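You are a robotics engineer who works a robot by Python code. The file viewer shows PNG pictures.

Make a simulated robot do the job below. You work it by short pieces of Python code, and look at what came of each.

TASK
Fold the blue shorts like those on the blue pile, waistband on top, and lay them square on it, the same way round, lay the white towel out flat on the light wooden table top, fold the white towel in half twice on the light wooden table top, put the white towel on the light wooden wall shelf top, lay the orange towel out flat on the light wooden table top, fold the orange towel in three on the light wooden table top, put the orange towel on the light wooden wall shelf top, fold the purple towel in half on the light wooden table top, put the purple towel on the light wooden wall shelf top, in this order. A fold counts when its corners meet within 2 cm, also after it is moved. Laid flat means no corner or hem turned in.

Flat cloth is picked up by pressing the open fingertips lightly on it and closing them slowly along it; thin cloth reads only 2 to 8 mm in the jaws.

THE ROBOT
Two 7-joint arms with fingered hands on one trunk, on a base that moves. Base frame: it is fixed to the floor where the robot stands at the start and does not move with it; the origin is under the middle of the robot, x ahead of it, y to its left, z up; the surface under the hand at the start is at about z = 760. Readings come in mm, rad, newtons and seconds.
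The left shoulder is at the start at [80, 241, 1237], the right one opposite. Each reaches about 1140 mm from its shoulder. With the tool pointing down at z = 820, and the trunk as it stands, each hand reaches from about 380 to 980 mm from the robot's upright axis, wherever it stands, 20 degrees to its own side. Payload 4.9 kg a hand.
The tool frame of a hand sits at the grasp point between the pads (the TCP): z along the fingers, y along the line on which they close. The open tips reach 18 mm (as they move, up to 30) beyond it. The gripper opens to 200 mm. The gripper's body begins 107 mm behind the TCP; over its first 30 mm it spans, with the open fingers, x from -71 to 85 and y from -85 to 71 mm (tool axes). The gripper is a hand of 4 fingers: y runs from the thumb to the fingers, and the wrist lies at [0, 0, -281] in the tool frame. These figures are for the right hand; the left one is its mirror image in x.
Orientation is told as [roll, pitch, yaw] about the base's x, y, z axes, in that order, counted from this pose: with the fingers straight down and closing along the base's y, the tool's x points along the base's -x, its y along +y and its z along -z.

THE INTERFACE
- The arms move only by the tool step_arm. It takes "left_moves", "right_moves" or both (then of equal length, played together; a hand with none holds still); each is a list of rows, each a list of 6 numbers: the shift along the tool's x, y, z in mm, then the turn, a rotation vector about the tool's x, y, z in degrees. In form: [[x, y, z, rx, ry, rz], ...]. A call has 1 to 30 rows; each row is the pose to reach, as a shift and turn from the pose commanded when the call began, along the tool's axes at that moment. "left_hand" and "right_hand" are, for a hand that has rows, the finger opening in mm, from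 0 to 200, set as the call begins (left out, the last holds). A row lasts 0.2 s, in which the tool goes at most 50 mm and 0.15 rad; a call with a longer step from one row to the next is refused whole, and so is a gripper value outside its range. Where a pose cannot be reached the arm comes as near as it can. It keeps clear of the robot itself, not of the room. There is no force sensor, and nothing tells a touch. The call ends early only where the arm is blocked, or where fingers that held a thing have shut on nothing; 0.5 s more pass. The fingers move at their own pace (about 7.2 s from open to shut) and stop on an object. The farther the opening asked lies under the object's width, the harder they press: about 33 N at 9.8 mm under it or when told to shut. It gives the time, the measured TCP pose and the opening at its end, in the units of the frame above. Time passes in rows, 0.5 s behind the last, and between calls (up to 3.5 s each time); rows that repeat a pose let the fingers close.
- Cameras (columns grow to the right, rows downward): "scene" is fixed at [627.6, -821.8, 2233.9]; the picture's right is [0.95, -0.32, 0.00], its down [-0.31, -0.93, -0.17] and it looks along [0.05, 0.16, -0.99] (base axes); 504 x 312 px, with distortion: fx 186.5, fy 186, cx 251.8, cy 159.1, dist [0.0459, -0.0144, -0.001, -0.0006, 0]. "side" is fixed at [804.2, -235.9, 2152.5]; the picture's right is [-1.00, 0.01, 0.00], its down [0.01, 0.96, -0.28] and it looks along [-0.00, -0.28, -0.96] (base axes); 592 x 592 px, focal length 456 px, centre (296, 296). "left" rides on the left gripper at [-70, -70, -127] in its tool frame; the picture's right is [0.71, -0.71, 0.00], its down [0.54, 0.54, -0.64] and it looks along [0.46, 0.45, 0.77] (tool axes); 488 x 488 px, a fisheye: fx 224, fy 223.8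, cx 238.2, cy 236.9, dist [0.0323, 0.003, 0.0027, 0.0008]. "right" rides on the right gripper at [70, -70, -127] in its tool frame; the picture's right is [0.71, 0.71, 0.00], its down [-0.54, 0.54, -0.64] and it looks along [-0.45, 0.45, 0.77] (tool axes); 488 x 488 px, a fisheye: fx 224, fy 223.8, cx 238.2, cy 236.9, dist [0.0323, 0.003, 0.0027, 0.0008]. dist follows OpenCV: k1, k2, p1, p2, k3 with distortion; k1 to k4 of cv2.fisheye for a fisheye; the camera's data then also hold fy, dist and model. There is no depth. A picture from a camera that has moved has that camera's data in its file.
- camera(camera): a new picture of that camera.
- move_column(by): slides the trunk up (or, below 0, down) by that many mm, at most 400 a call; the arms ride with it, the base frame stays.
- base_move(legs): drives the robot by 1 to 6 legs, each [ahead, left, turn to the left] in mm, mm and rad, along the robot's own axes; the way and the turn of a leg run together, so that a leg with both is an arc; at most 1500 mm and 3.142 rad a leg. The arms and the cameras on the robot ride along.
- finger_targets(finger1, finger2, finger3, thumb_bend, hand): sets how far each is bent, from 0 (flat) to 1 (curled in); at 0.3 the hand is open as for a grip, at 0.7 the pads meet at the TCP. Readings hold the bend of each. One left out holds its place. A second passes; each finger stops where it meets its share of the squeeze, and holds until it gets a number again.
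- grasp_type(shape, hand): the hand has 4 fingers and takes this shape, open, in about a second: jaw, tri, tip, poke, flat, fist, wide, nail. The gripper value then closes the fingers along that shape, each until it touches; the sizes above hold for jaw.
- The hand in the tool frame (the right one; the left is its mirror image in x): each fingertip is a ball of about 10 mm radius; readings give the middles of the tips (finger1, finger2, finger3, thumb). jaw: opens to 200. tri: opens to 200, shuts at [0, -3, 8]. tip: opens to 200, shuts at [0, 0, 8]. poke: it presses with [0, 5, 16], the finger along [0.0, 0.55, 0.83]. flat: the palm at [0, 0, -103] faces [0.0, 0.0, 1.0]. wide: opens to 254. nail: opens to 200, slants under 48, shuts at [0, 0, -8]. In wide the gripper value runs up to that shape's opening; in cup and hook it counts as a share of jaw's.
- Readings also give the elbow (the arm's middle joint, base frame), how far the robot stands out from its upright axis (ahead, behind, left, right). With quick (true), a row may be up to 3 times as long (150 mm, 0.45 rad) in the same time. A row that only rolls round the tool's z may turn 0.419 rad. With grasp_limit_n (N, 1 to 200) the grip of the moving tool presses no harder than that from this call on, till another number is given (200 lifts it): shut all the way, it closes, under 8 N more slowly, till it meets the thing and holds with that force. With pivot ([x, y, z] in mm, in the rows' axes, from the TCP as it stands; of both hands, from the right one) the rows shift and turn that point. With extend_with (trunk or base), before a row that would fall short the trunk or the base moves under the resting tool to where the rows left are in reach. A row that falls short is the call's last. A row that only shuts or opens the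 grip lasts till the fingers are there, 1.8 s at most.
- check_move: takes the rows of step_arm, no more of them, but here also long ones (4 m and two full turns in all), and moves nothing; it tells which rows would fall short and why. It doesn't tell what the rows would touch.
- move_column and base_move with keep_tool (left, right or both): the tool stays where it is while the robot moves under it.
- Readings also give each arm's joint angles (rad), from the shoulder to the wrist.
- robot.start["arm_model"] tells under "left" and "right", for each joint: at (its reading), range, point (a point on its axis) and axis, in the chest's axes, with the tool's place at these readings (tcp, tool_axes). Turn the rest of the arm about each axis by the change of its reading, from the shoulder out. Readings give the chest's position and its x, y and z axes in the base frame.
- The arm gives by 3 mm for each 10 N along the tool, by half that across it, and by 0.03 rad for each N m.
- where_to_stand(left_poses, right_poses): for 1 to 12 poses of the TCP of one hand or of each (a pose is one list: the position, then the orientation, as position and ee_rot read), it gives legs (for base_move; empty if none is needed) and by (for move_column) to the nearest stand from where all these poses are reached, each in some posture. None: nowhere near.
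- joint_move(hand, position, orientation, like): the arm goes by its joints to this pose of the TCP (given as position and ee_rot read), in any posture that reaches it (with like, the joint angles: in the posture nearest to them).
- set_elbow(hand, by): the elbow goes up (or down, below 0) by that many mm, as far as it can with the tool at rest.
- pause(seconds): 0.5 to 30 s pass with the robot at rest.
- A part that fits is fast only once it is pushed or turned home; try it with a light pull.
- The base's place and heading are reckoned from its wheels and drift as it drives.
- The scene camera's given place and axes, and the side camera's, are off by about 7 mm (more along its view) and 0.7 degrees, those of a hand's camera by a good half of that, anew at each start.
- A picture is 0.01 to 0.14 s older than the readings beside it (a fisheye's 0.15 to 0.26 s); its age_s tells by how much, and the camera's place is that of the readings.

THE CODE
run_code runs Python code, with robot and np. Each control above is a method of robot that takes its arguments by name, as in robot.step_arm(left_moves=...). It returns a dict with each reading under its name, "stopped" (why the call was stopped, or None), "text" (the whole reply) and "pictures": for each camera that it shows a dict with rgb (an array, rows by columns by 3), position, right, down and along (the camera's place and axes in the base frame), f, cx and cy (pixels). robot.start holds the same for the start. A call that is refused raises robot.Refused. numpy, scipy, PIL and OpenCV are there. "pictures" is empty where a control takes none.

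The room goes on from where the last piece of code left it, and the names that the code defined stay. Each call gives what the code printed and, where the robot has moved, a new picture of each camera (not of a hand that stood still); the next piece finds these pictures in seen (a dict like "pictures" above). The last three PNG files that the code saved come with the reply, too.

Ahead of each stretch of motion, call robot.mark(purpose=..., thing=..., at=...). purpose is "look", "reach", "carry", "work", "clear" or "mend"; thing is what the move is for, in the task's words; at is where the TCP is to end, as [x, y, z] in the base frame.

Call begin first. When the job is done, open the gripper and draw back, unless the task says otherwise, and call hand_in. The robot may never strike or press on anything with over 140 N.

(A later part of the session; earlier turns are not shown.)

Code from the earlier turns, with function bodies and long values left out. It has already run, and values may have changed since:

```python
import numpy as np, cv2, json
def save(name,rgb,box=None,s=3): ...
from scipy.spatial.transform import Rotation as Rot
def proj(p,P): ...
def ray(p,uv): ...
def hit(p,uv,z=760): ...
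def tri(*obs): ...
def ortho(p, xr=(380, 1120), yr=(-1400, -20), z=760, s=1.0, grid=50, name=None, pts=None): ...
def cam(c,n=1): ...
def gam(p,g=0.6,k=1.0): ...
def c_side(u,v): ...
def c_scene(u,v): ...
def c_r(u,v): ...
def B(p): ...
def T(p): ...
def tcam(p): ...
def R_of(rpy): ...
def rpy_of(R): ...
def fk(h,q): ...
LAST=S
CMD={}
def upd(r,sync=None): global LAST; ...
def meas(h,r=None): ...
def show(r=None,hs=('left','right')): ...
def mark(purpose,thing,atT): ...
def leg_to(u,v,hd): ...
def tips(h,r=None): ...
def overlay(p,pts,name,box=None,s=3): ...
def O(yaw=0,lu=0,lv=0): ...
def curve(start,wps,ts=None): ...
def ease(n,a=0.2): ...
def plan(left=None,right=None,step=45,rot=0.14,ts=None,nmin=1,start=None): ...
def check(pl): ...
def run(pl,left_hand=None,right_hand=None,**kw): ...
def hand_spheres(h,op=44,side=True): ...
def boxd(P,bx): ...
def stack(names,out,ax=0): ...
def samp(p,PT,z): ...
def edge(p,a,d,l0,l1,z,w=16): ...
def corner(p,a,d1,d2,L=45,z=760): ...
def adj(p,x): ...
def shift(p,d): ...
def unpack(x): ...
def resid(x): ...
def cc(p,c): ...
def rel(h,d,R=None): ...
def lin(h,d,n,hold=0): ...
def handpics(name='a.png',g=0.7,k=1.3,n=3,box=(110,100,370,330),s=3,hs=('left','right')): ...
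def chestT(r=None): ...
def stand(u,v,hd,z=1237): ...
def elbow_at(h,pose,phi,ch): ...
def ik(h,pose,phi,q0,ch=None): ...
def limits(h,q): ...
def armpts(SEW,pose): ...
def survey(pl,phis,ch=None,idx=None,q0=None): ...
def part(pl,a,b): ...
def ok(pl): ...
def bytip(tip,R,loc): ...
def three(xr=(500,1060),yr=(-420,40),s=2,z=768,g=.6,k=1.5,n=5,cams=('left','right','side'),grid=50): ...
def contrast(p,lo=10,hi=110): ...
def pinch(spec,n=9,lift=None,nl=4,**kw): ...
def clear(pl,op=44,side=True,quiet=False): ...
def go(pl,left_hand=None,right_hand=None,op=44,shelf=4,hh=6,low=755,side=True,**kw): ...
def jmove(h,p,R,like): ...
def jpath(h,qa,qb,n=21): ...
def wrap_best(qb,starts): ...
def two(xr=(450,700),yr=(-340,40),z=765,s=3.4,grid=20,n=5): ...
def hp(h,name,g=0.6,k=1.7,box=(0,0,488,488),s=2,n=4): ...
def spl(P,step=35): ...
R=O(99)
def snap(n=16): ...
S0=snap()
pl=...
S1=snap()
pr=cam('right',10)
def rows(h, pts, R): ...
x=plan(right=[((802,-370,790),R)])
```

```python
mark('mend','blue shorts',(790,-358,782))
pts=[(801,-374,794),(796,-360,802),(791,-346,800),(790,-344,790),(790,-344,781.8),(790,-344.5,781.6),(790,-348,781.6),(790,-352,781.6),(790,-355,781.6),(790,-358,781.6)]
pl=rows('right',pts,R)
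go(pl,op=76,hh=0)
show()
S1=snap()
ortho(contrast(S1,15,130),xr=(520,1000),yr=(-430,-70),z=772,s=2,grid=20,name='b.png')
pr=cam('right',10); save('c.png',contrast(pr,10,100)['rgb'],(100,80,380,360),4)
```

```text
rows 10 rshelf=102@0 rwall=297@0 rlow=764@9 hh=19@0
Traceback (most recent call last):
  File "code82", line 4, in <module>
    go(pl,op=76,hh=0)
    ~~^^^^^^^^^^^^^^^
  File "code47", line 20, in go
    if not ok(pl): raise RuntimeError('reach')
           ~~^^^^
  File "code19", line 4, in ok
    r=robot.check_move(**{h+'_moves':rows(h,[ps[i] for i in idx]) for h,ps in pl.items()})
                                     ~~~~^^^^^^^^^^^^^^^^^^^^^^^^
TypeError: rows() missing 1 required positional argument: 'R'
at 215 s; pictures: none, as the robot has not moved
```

```python
each=rows
def rows(h,ps):
    p0,R0_=CMD[h]
    return [[float(x) for x in np.r_[R0_.T@(p-p0),np.degrees(Rot.from_matrix(R0_.T@R).as_rotvec())]] for p,R in ps]
mark('mend','blue shorts',(790,-358,782))
pl=each('right',pts,R)
go(pl,op=76,hh=0)
show()
S1=snap()
ortho(contrast(S1,15,130),xr=(520,1000),yr=(-430,-70),z=772,s=2,grid=20,name='b.png')
pr=cam('right',10); save('c.png',contrast(pr,10,100)['rgb'],(100,80,380,360),4)
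```

```text
rows 10 rshelf=102@0 rwall=297@0 rlow=764@9 hh=19@0
t 217.2 base T [   4. -175.] -0.1 chest z 1244.9
left: T [ 803.5 -136.6  822.3] rpy [ 0.1 -0.1 99.1] open 75.8 elbow [ 521.  163. 1185.] q [ 0.32  1.45 -1.72  1.23  1.5  -1.39 -2.06] err [-0.5  0.4  0.3]
   tips [[-143.9, 0.1, -11.4], [0.2, 48.4, 7.8], [146.4, -0.4, -13.4], [-0.2, -48.2, 8.4]] [0.0, 0.54, 0.0, 0.55]
right: T [ 789.1 -356.3  783.5] rpy [-0.1  0.  98.9] open 74.9 elbow [ 483. -617. 1188.] q [ 0.55  1.47 -1.84  1.36 -1.62  1.28  0.67] err [-0.9  1.7  1.9]
   tips [[146.0, 0.3, -13.3], [-1.5, 47.3, 7.6], [-146.2, -0.5, -12.7], [0.1, -46.1, 8.5]] [0.0, 0.55, 0.0, 0.55]
at 217 s; pictures: scene, right, side, b.png, c.png
```

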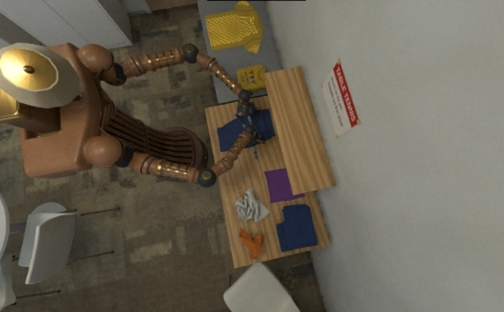

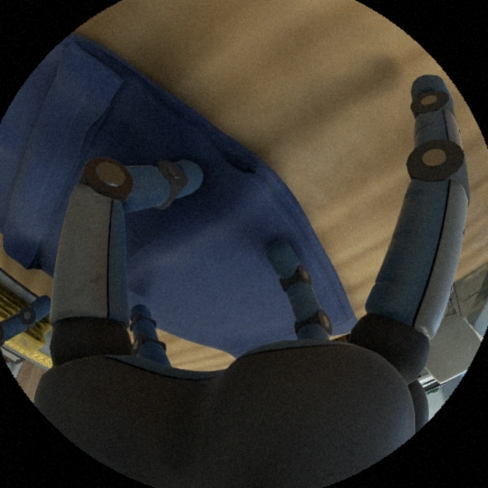

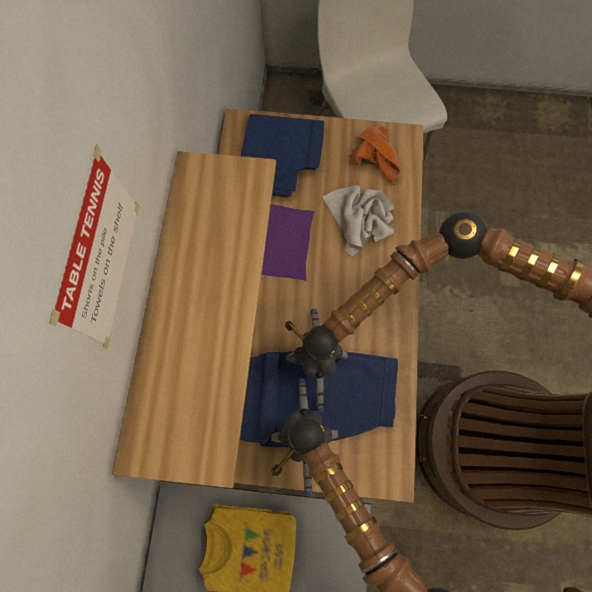

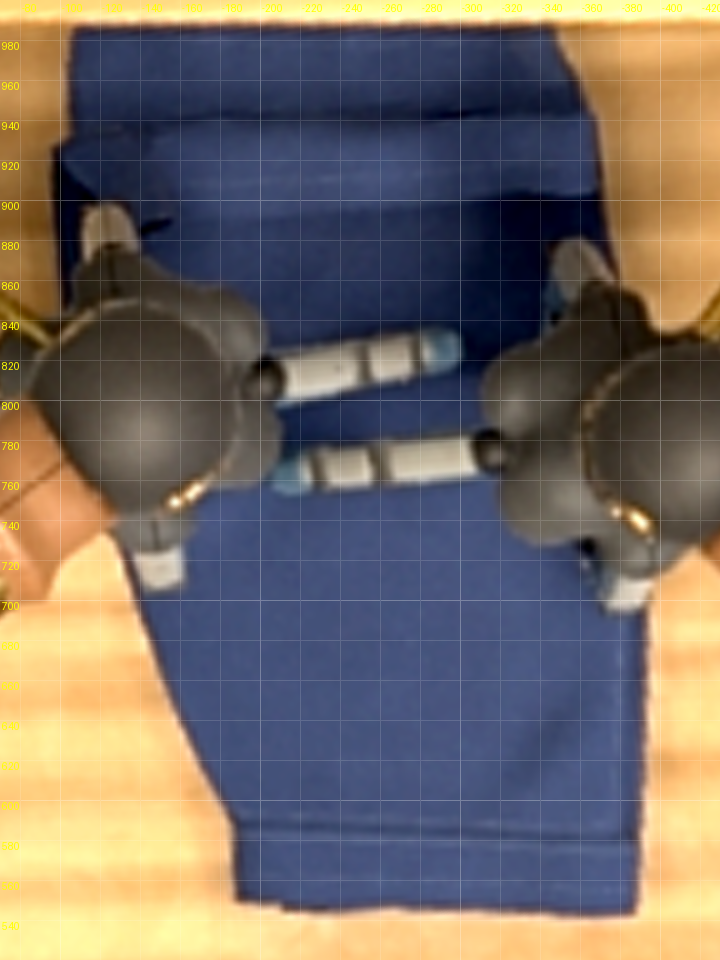

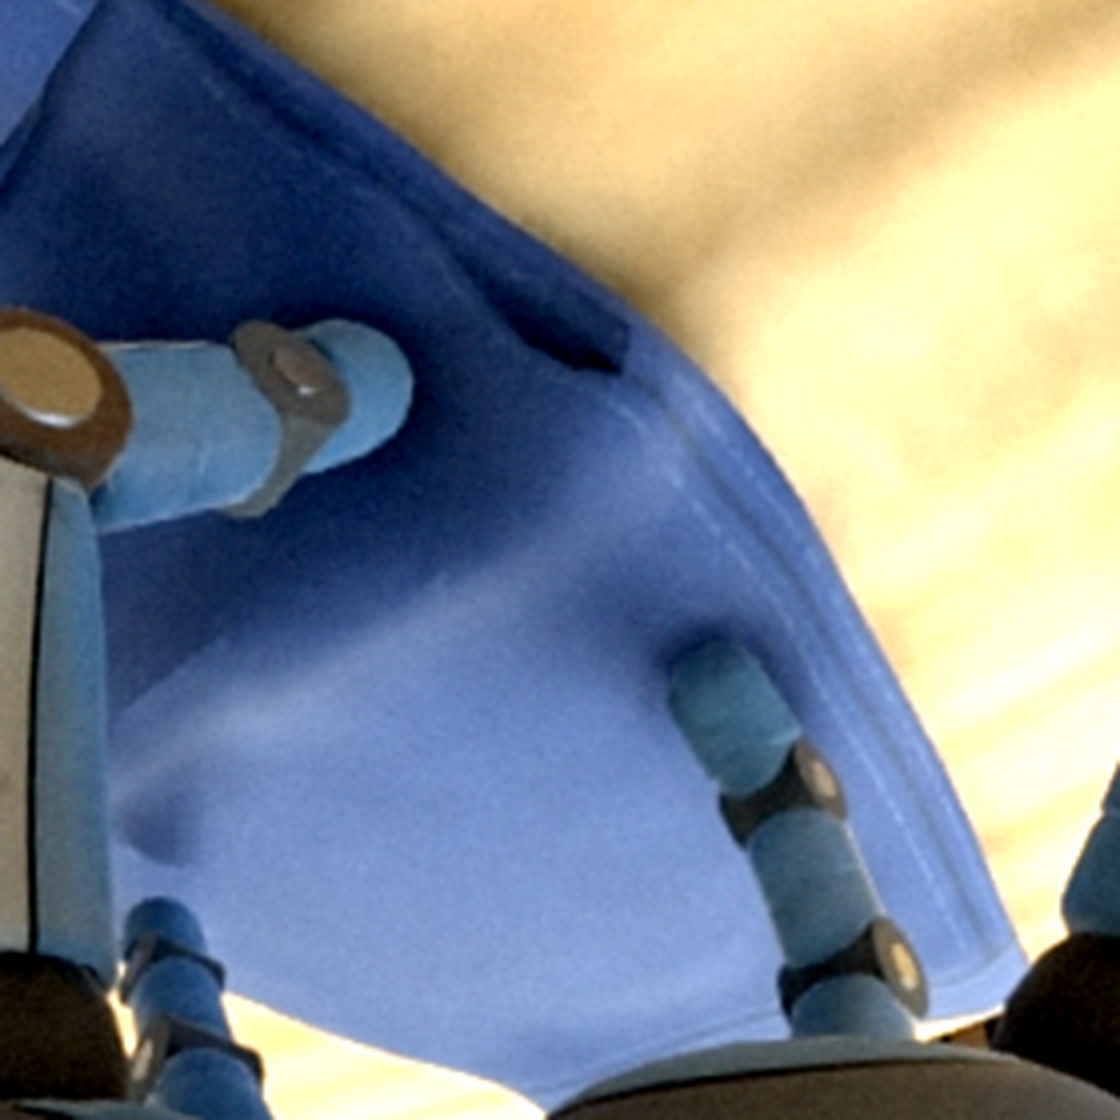

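```python
pr=cam('right',12); pl_=cam('left',12); cr=cc(pr,'right'); cl=cc(pl_,'left')
save('a.png',contrast(pr,8,70)['rgb'],(0,20,270,290),4)
save('b.png',contrast(pl_,8,80)['rgb'],(230,30,470,300),4)
# finger joint places in the tool frame
p0,R0t=meas('right')
def onplane(c,uv,x):
    a=hit(c,uv,0.); o=np.array(c['position']); o2=R0t.T@(o-p0); d=R0t.T@(a-o); t=(x-o2[0])/d[0]; return (o2+t*d).round(0)
print(onplane(cr,(174,173),11),onplane(cr,(109,178),12))
print(cr['position'],cl['position'])
```

```text
[ 11. -57. -18.] [ 12. -79. -54.]
[ 865.11203248 -412.97662104  908.4149685 ] [863.05761141 -53.89070875 954.1788482 ]
at 217 s; pictures: a.png, b.png
```

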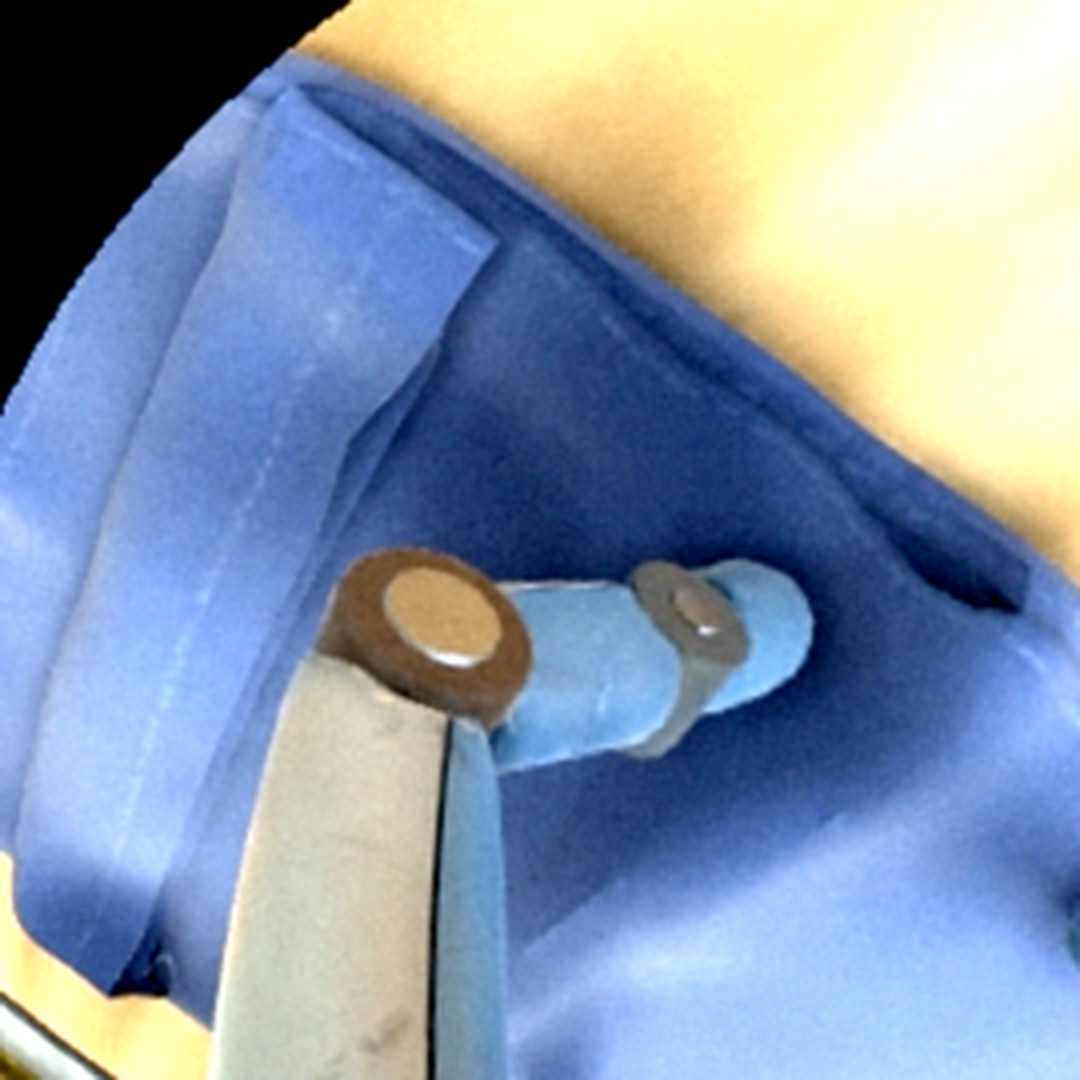

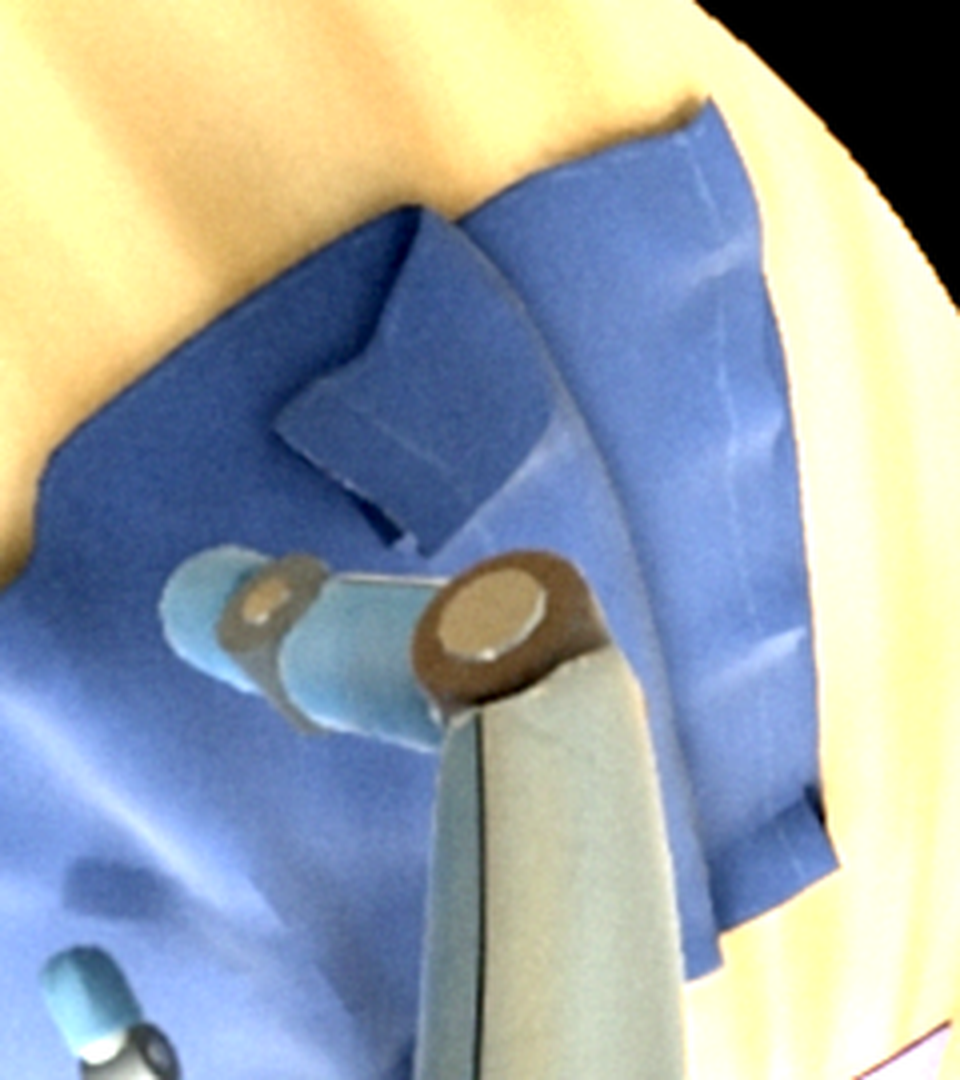

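```python
S1=snap(24)
def sp(u,v,z=772): return proj(S1,np.array([u,v,z],float))
print(tri((cr,(124.5,80)),(S1,sp(903,-368))))
print(tri((cr,(74,41)),(cl,(410,271.5))))
print(tri((cr,(74,41)),(S1,sp(943,-364))))
for z in(770,778,786): print(z,hit(cr,(124.5,80),z).round(0),hit(cr,(87,131),z).round(0),hit(cr,(74,41),z).round(0),hit(cr,(29,137),z).round(0))
ortho(contrast(cr,8,70),xr=(780,980),yr=(-420,-240),z=778,s=5,grid=10,name='a.png')
ortho(contrast(S1,15,110),xr=(860,1000),yr=(-400,-240),z=778,s=5,grid=10,name='b.png')
ortho(contrast(S1,15,130),xr=(520,680),yr=(-260,-130),z=780,s=5,grid=10,name='c.png')
```

```text
(array([ 903.19242955, -366.52542155,  784.01742565]), [0.9632786892876605, 0.963278689287498])
(array([ 941.71583744, -363.72316803,  789.27691941]), [0.15120403570128904, 0.15120403570113228])
(array([ 942.33466628, -362.26761442,  786.96384018]), [0.8439253957006276, 0.8439253957006856])
770 [ 908. -362.  770.] [ 907. -317.  770.] [ 954. -356.  770.] [ 947. -274.  770.]
778 [ 906. -365.  778.] [ 904. -323.  778.] [ 949. -359.  778.] [ 942. -282.  778.]
786 [ 903. -368.  786.] [ 902. -328.  786.] [ 944. -362.  786.] [ 938. -290.  786.]
at 217 s; pictures: a.png, b.png, c.png
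```

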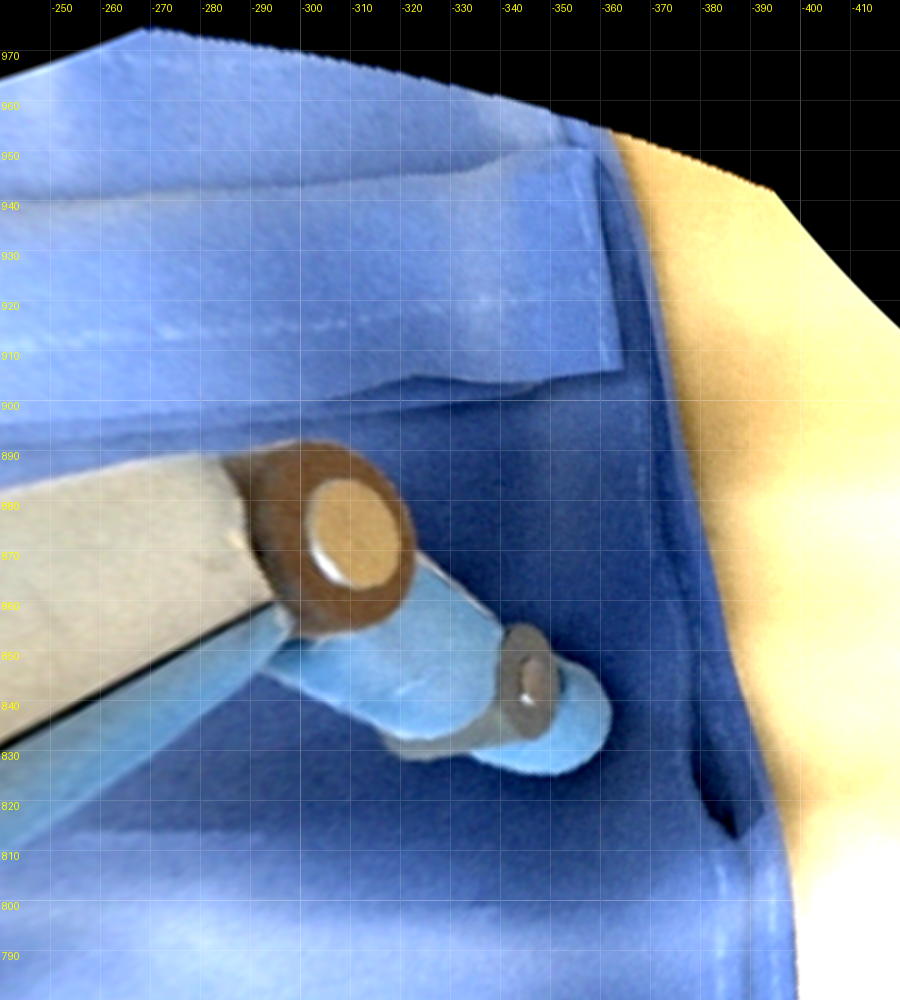

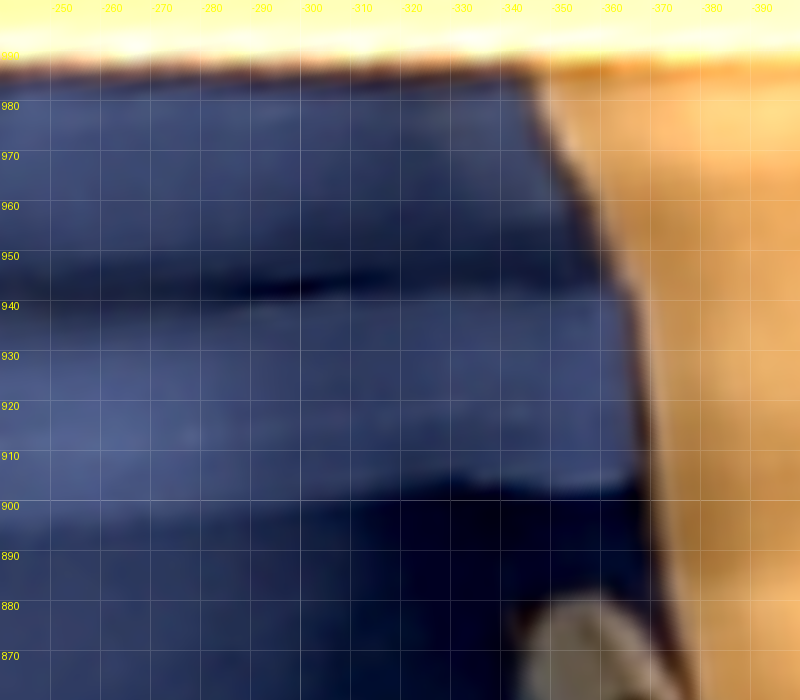

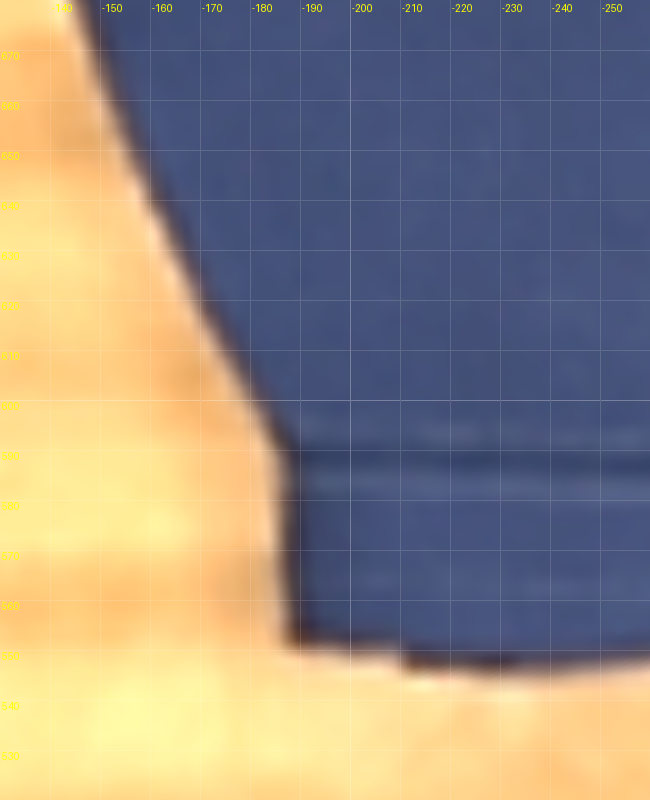

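```python
def mid2tcp(m,R): return np.array(m,float)-8*R[:,2]
RLc=O(180,0,-30); RRc=O(90,30,0)
Ls=mid2tcp((570,-196,784.5),RLc); Rs=mid2tcp((916,-350,794.5),RRc)
print(Ls,Rs)
pl=plan(left=[((790,-115,865),O(135)),((690,-120,865),O(172,0,-14)),(Ls+[0,12,45],RLc),(Ls+[0,4,16],RLc)],
        right=[((792,-360,830),O(99,2)),((820,-358,850),O(95,14)),(Rs+[-14,0,42],RRc),(Rs+[-5,0,16],RRc)],ts=[0,1,2,3,3.6],step=40)
mark('mend','blue shorts',Ls)
go(pl,left_hand=36,right_hand=40,op=50,hh=15)
show()
a=hp('left','a.png',box=(100,90,380,340),s=3); b=hp('right','b.png',box=(100,90,380,340),s=3)
```

```text
[ 570.         -192.          791.42820323] [ 912.         -350.          801.42820323]
rows 26 lshelf=98@0 lwall=294@8 llow=774@25 rshelf=90@19 rwall=246@25 rlow=766@0 hh=32@0
t 223.3 base T [   4. -175.] -0.1 chest z 1244.0
left: T [ 569.8 -187.2  807.5] rpy [ 29.9   0.1 180. ] open 35.2 elbow [ 405.  336. 1078.] q [ 0.8   1.21 -1.78  2.03  1.32 -1.06 -0.35] err [-0.2  0.8  0.1]
   tips [[-145.8, 0.4, -13.4], [-0.3, 27.5, 7.8], [146.4, -0.4, -13.4], [-0.1, -27.3, 7.7]] [0.0, 0.63, 0.0, 0.63]
right: T [ 906.5 -349.3  818.8] rpy [-30.   -0.1  89.9] open 40.0 elbow [ 479. -627. 1191.] q [ 0.58  1.48 -1.86  1.44 -2.12  0.97  1.1 ] err [-0.5  0.7  1.4]
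   tips [[144.4, -0.2, -10.1], [-0.1, 29.9, 8.1], [-145.0, 0.0, -11.9], [-0.1, -29.8, 8.3]] [0.0, 0.62, 0.0, 0.62]
at 223 s; pictures: scene, right, left, side, a.png, b.png
```

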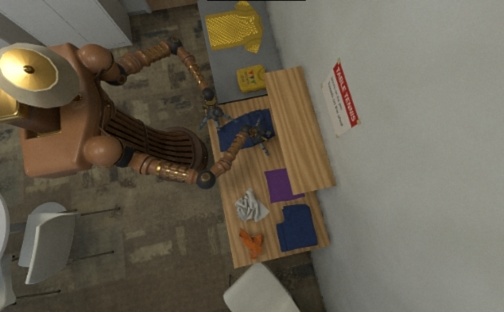

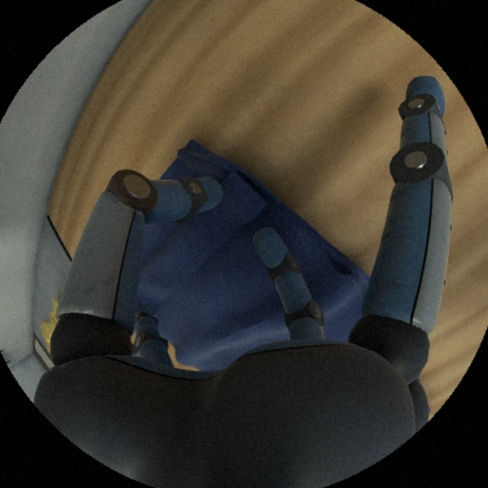

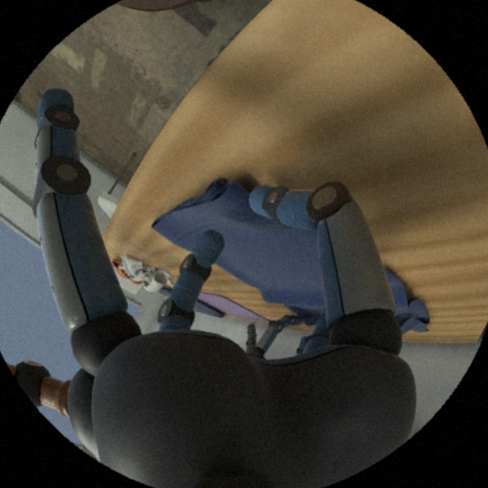

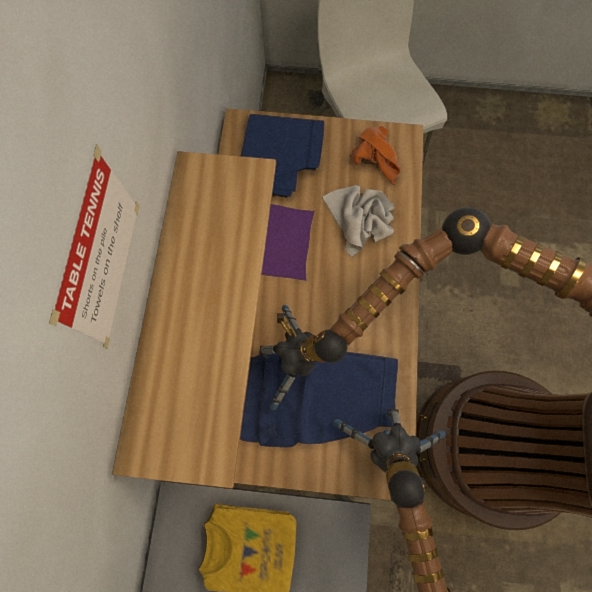

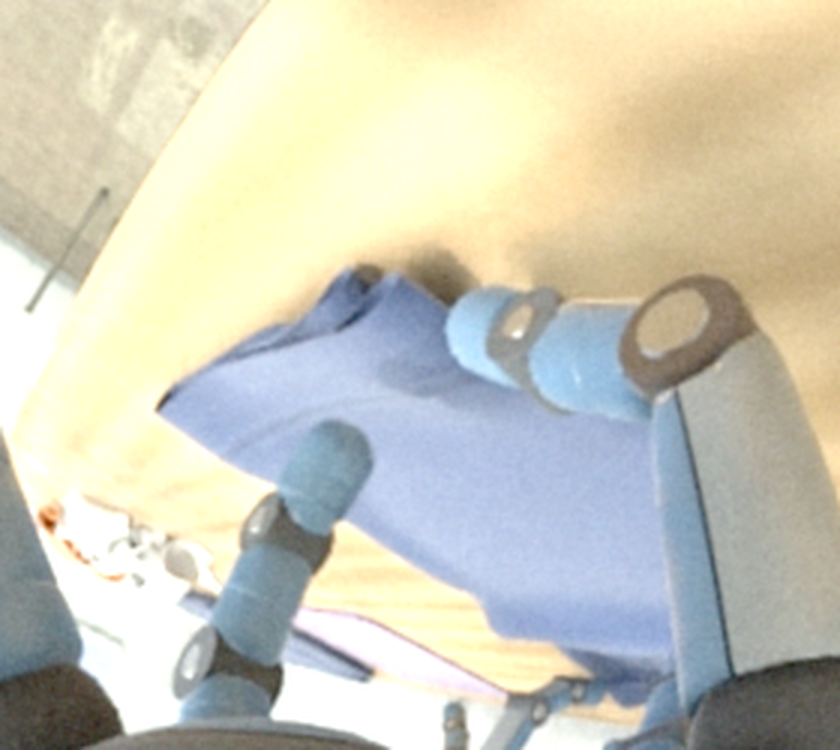

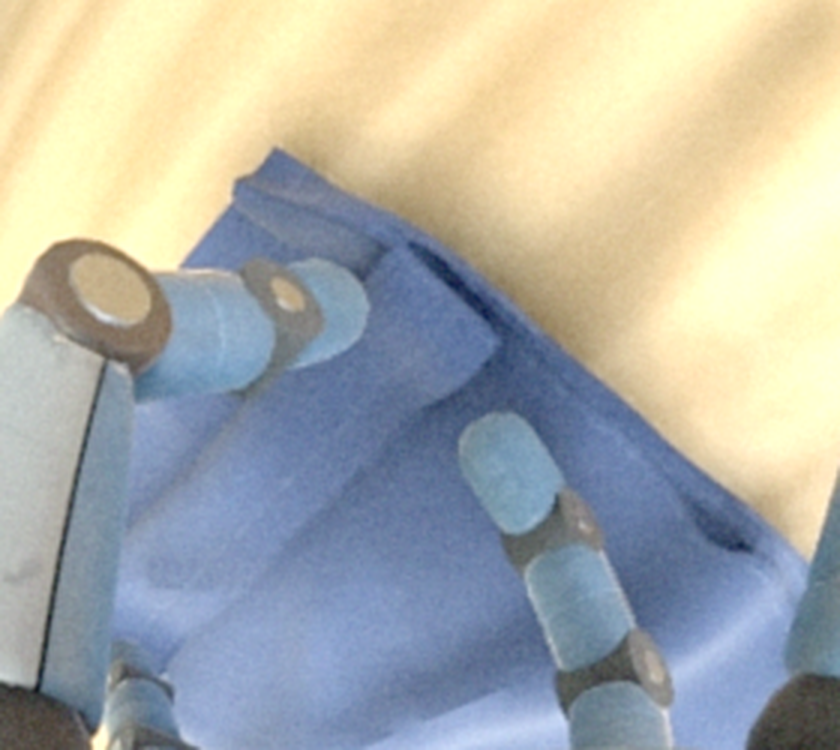

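```python
pl_=cam('left',16); cl=cc(pl_,'left')
save('a.png',contrast(pl_,8,100)['rgb'],(145,160,275,250),8)
S2=snap(16)
ortho(contrast(S2,15,110),xr=(520,1000),yr=(-430,-70),z=775,s=2,grid=20,name='b.png')
print(cl['position'])
for z in(762,770,778,786): print(z,hit(cl,(232,180),z).round(0),hit(cl,(217,179),z).round(0),hit(cl,(153.5,225),z).round(0))
```

```text
[496.86929199 -58.84130707 885.60300105]
762 [ 555. -204.  762.] [ 547. -217.  762.] [ 552. -422.  762.]
770 [ 551. -195.  770.] [ 543. -207.  770.] [ 548. -398.  770.]
778 [ 548. -185.  778.] [ 540. -196.  778.] [ 545. -375.  778.]
786 [ 544. -176.  786.] [ 537. -186.  786.] [ 541. -351.  786.]
at 223 s; pictures: a.png, b.png
```

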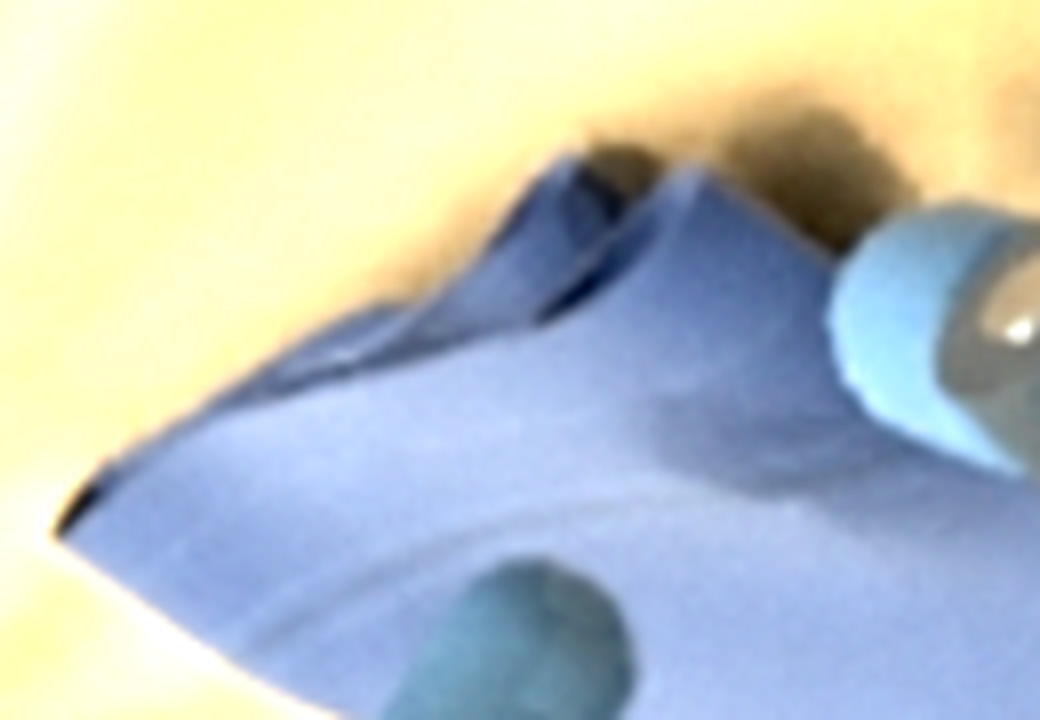

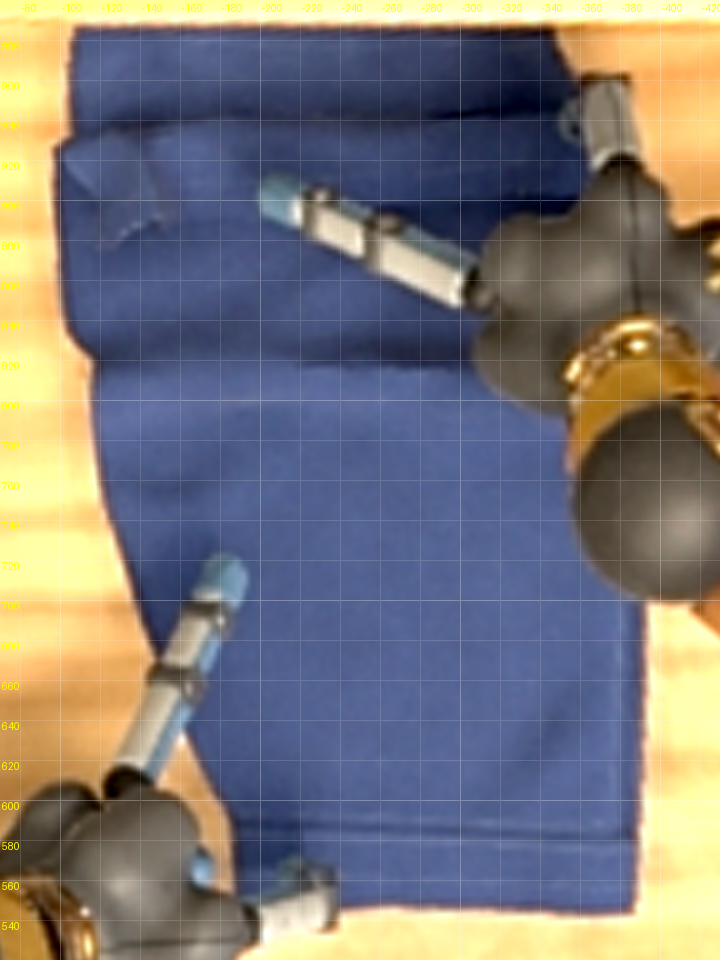

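```python
mark('mend','blue shorts',Ls)
Ls=mid2tcp((569,-195,784.3),RLc); Rs=mid2tcp((915,-350,793.3),RRc)
go(plan(left=[(Ls,RLc)],right=[(Rs,RRc)],step=9),op=40,low=752)
pinch({'left':(0,-5,-8.3),'right':(2.5,0,-9.5)},n=9,lift={'left':(0,-3,14),'right':(0,-3,14)},nl=2)
show()
a=hp('left','a.png',box=(130,130,330,300),s=5); b=hp('right','b.png',box=(130,110,390,320),s=4)
```

```text
rows 2 lshelf=336@0 lwall=474@0 llow=760@1 rshelf=118@0 rwall=246@1 rlow=769@1 hh=157@0
t 227.6 base T [   4. -175.] -0.1 chest z 1244.0
left: T [ 568.8 -199.5  796.6] rpy [ 29.9   0.1 180. ] open 0.0 elbow [ 408.  325. 1068.] q [ 0.78  1.18 -1.78  2.01  1.29 -1.05 -0.34] err [-0.2 -0.5 -0.3]
   tips [[-127.7, 0.1, 0.9], [0.5, 10.7, 13.0], [127.1, -0.7, 2.1], [0.1, -7.9, 11.4]] [0.16, 0.66, 0.17, 0.7]
right: T [ 913.1 -352.   805.8] rpy [-29.9  -0.1  89.9] open 0.0 elbow [ 480. -622. 1182.] q [ 0.56  1.46 -1.87  1.4  -2.12  0.96  1.08] err [-0.4  1.   1.1]
   tips [[129.8, -0.2, -0.7], [1.2, 6.4, 10.5], [-130.8, -0.2, -1.4], [0.3, -5.9, 9.2]] [0.16, 0.68, 0.15, 0.7]
at 229 s; pictures: scene, right, left, side, a.png, b.png
```

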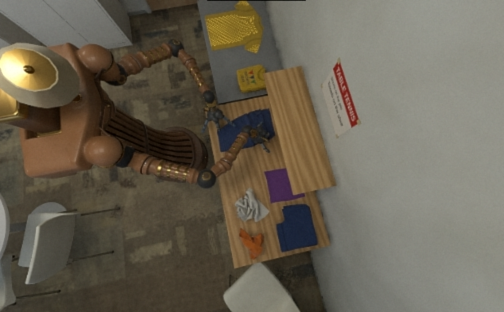

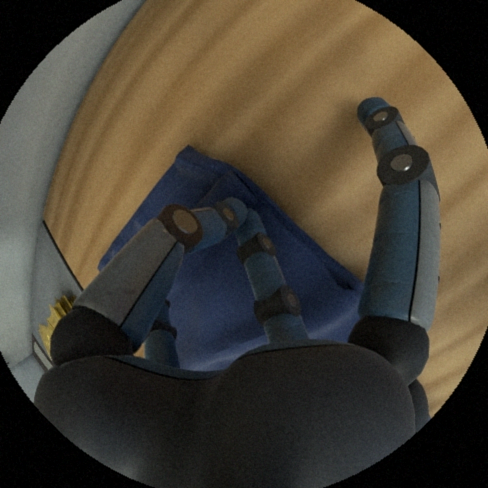

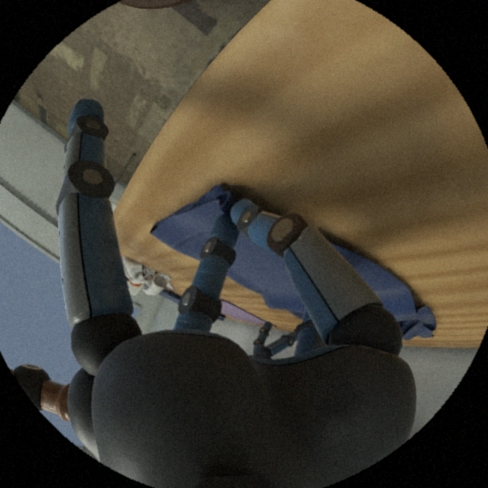

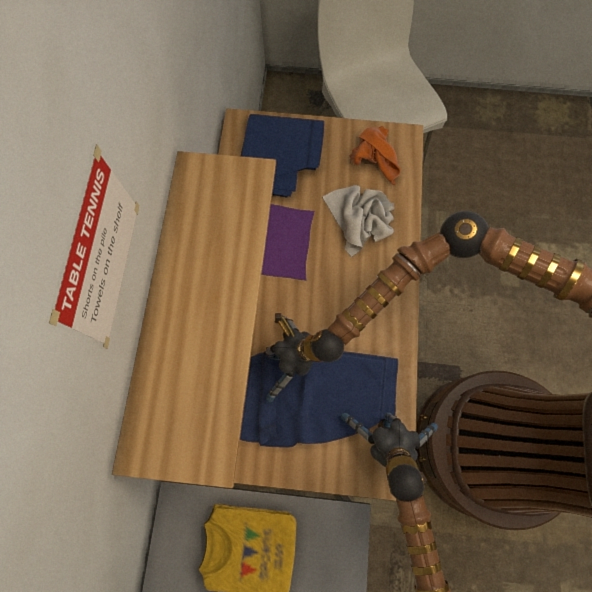

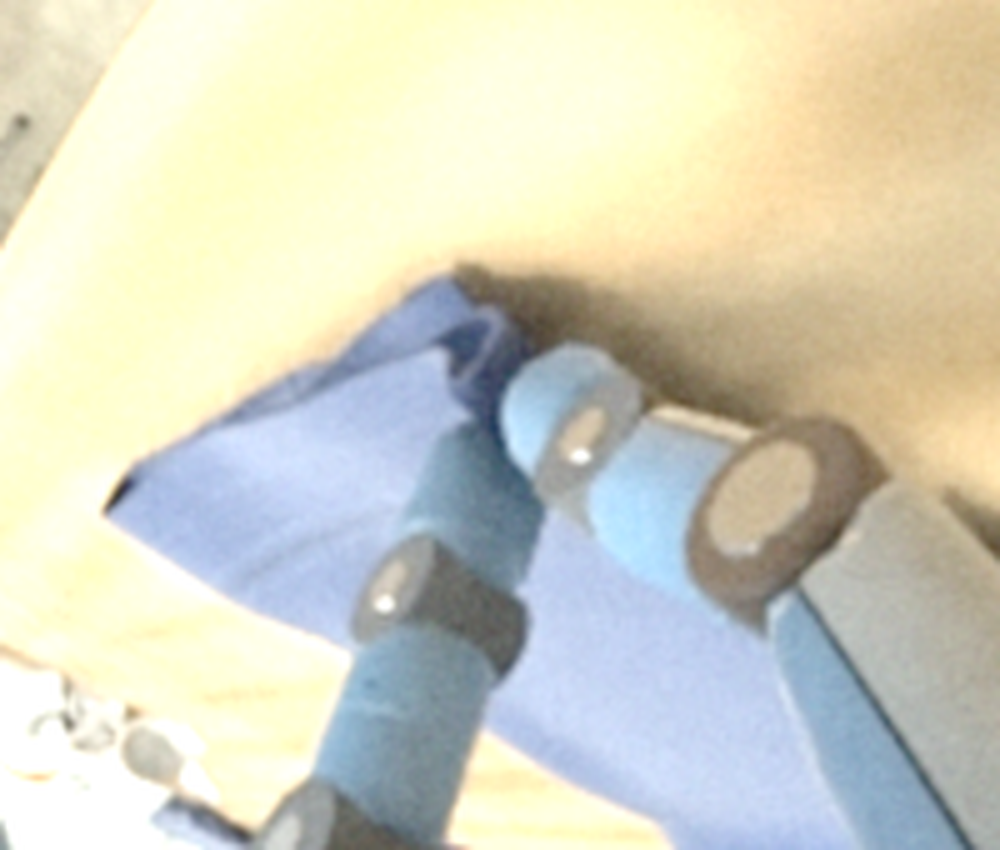

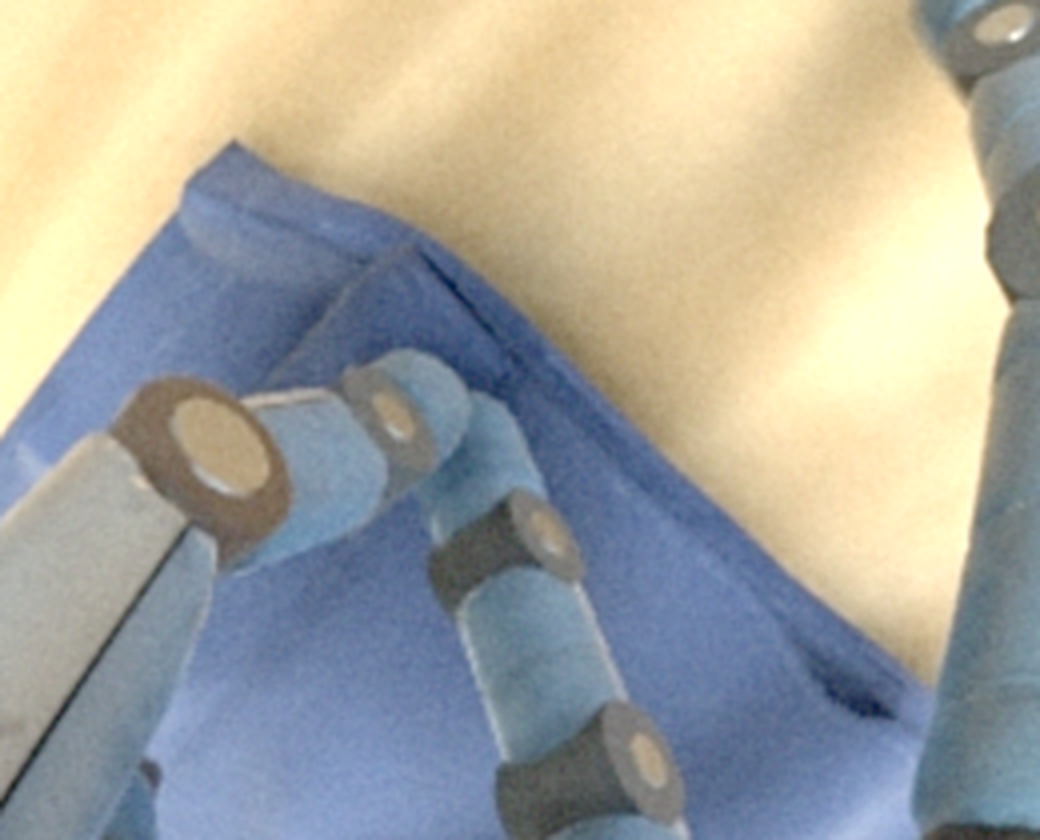

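```python
print(LAST['text'][:500])
pl_=cam('left',20); cl=cc(pl_,'left')
save('a.png',contrast(pl_,5,90)['rgb'],(190,170,280,245),12)
S2=snap(16)
ortho(contrast(S2,15,110),xr=(520,760),yr=(-400,-110),z=775,s=3.4,grid=20,name='b.png')
pc=cam('scene',16); save('c.png',contrast(pc,10,110)['rgb'],(205,105,265,155),16)
```

```text
time: 227.6
left_position: [544.5, -258.6, 796.6]
left_ee_rot: [0.522, 0.002, 3.035]
left_opening: 0.0
left_shape: tip
left_bend: [0.16, 0.66, 0.17, 0.7]
left_fingertips: [[-127.7, 0.1, 0.9], [0.5, 10.7, 13.0], [127.1, -0.7, 2.1], [0.1, -7.9, 11.4]]
left_joint angles: [0.78, 1.185, -1.784, 2.009, 1.293, -1.054, -0.339]
left_elbow: [440.0, 280.0, 1068.0]
right_position: [870.7, -446.6, 805.8]
right_ee_rot: [-0.522, -0.002, 1.463]
right_opening: 0.0
right_shape: tip
right_bend: [0.16, 0.68, 0.15,
at 237 s; pictures: a.png, b.png, c.png
```

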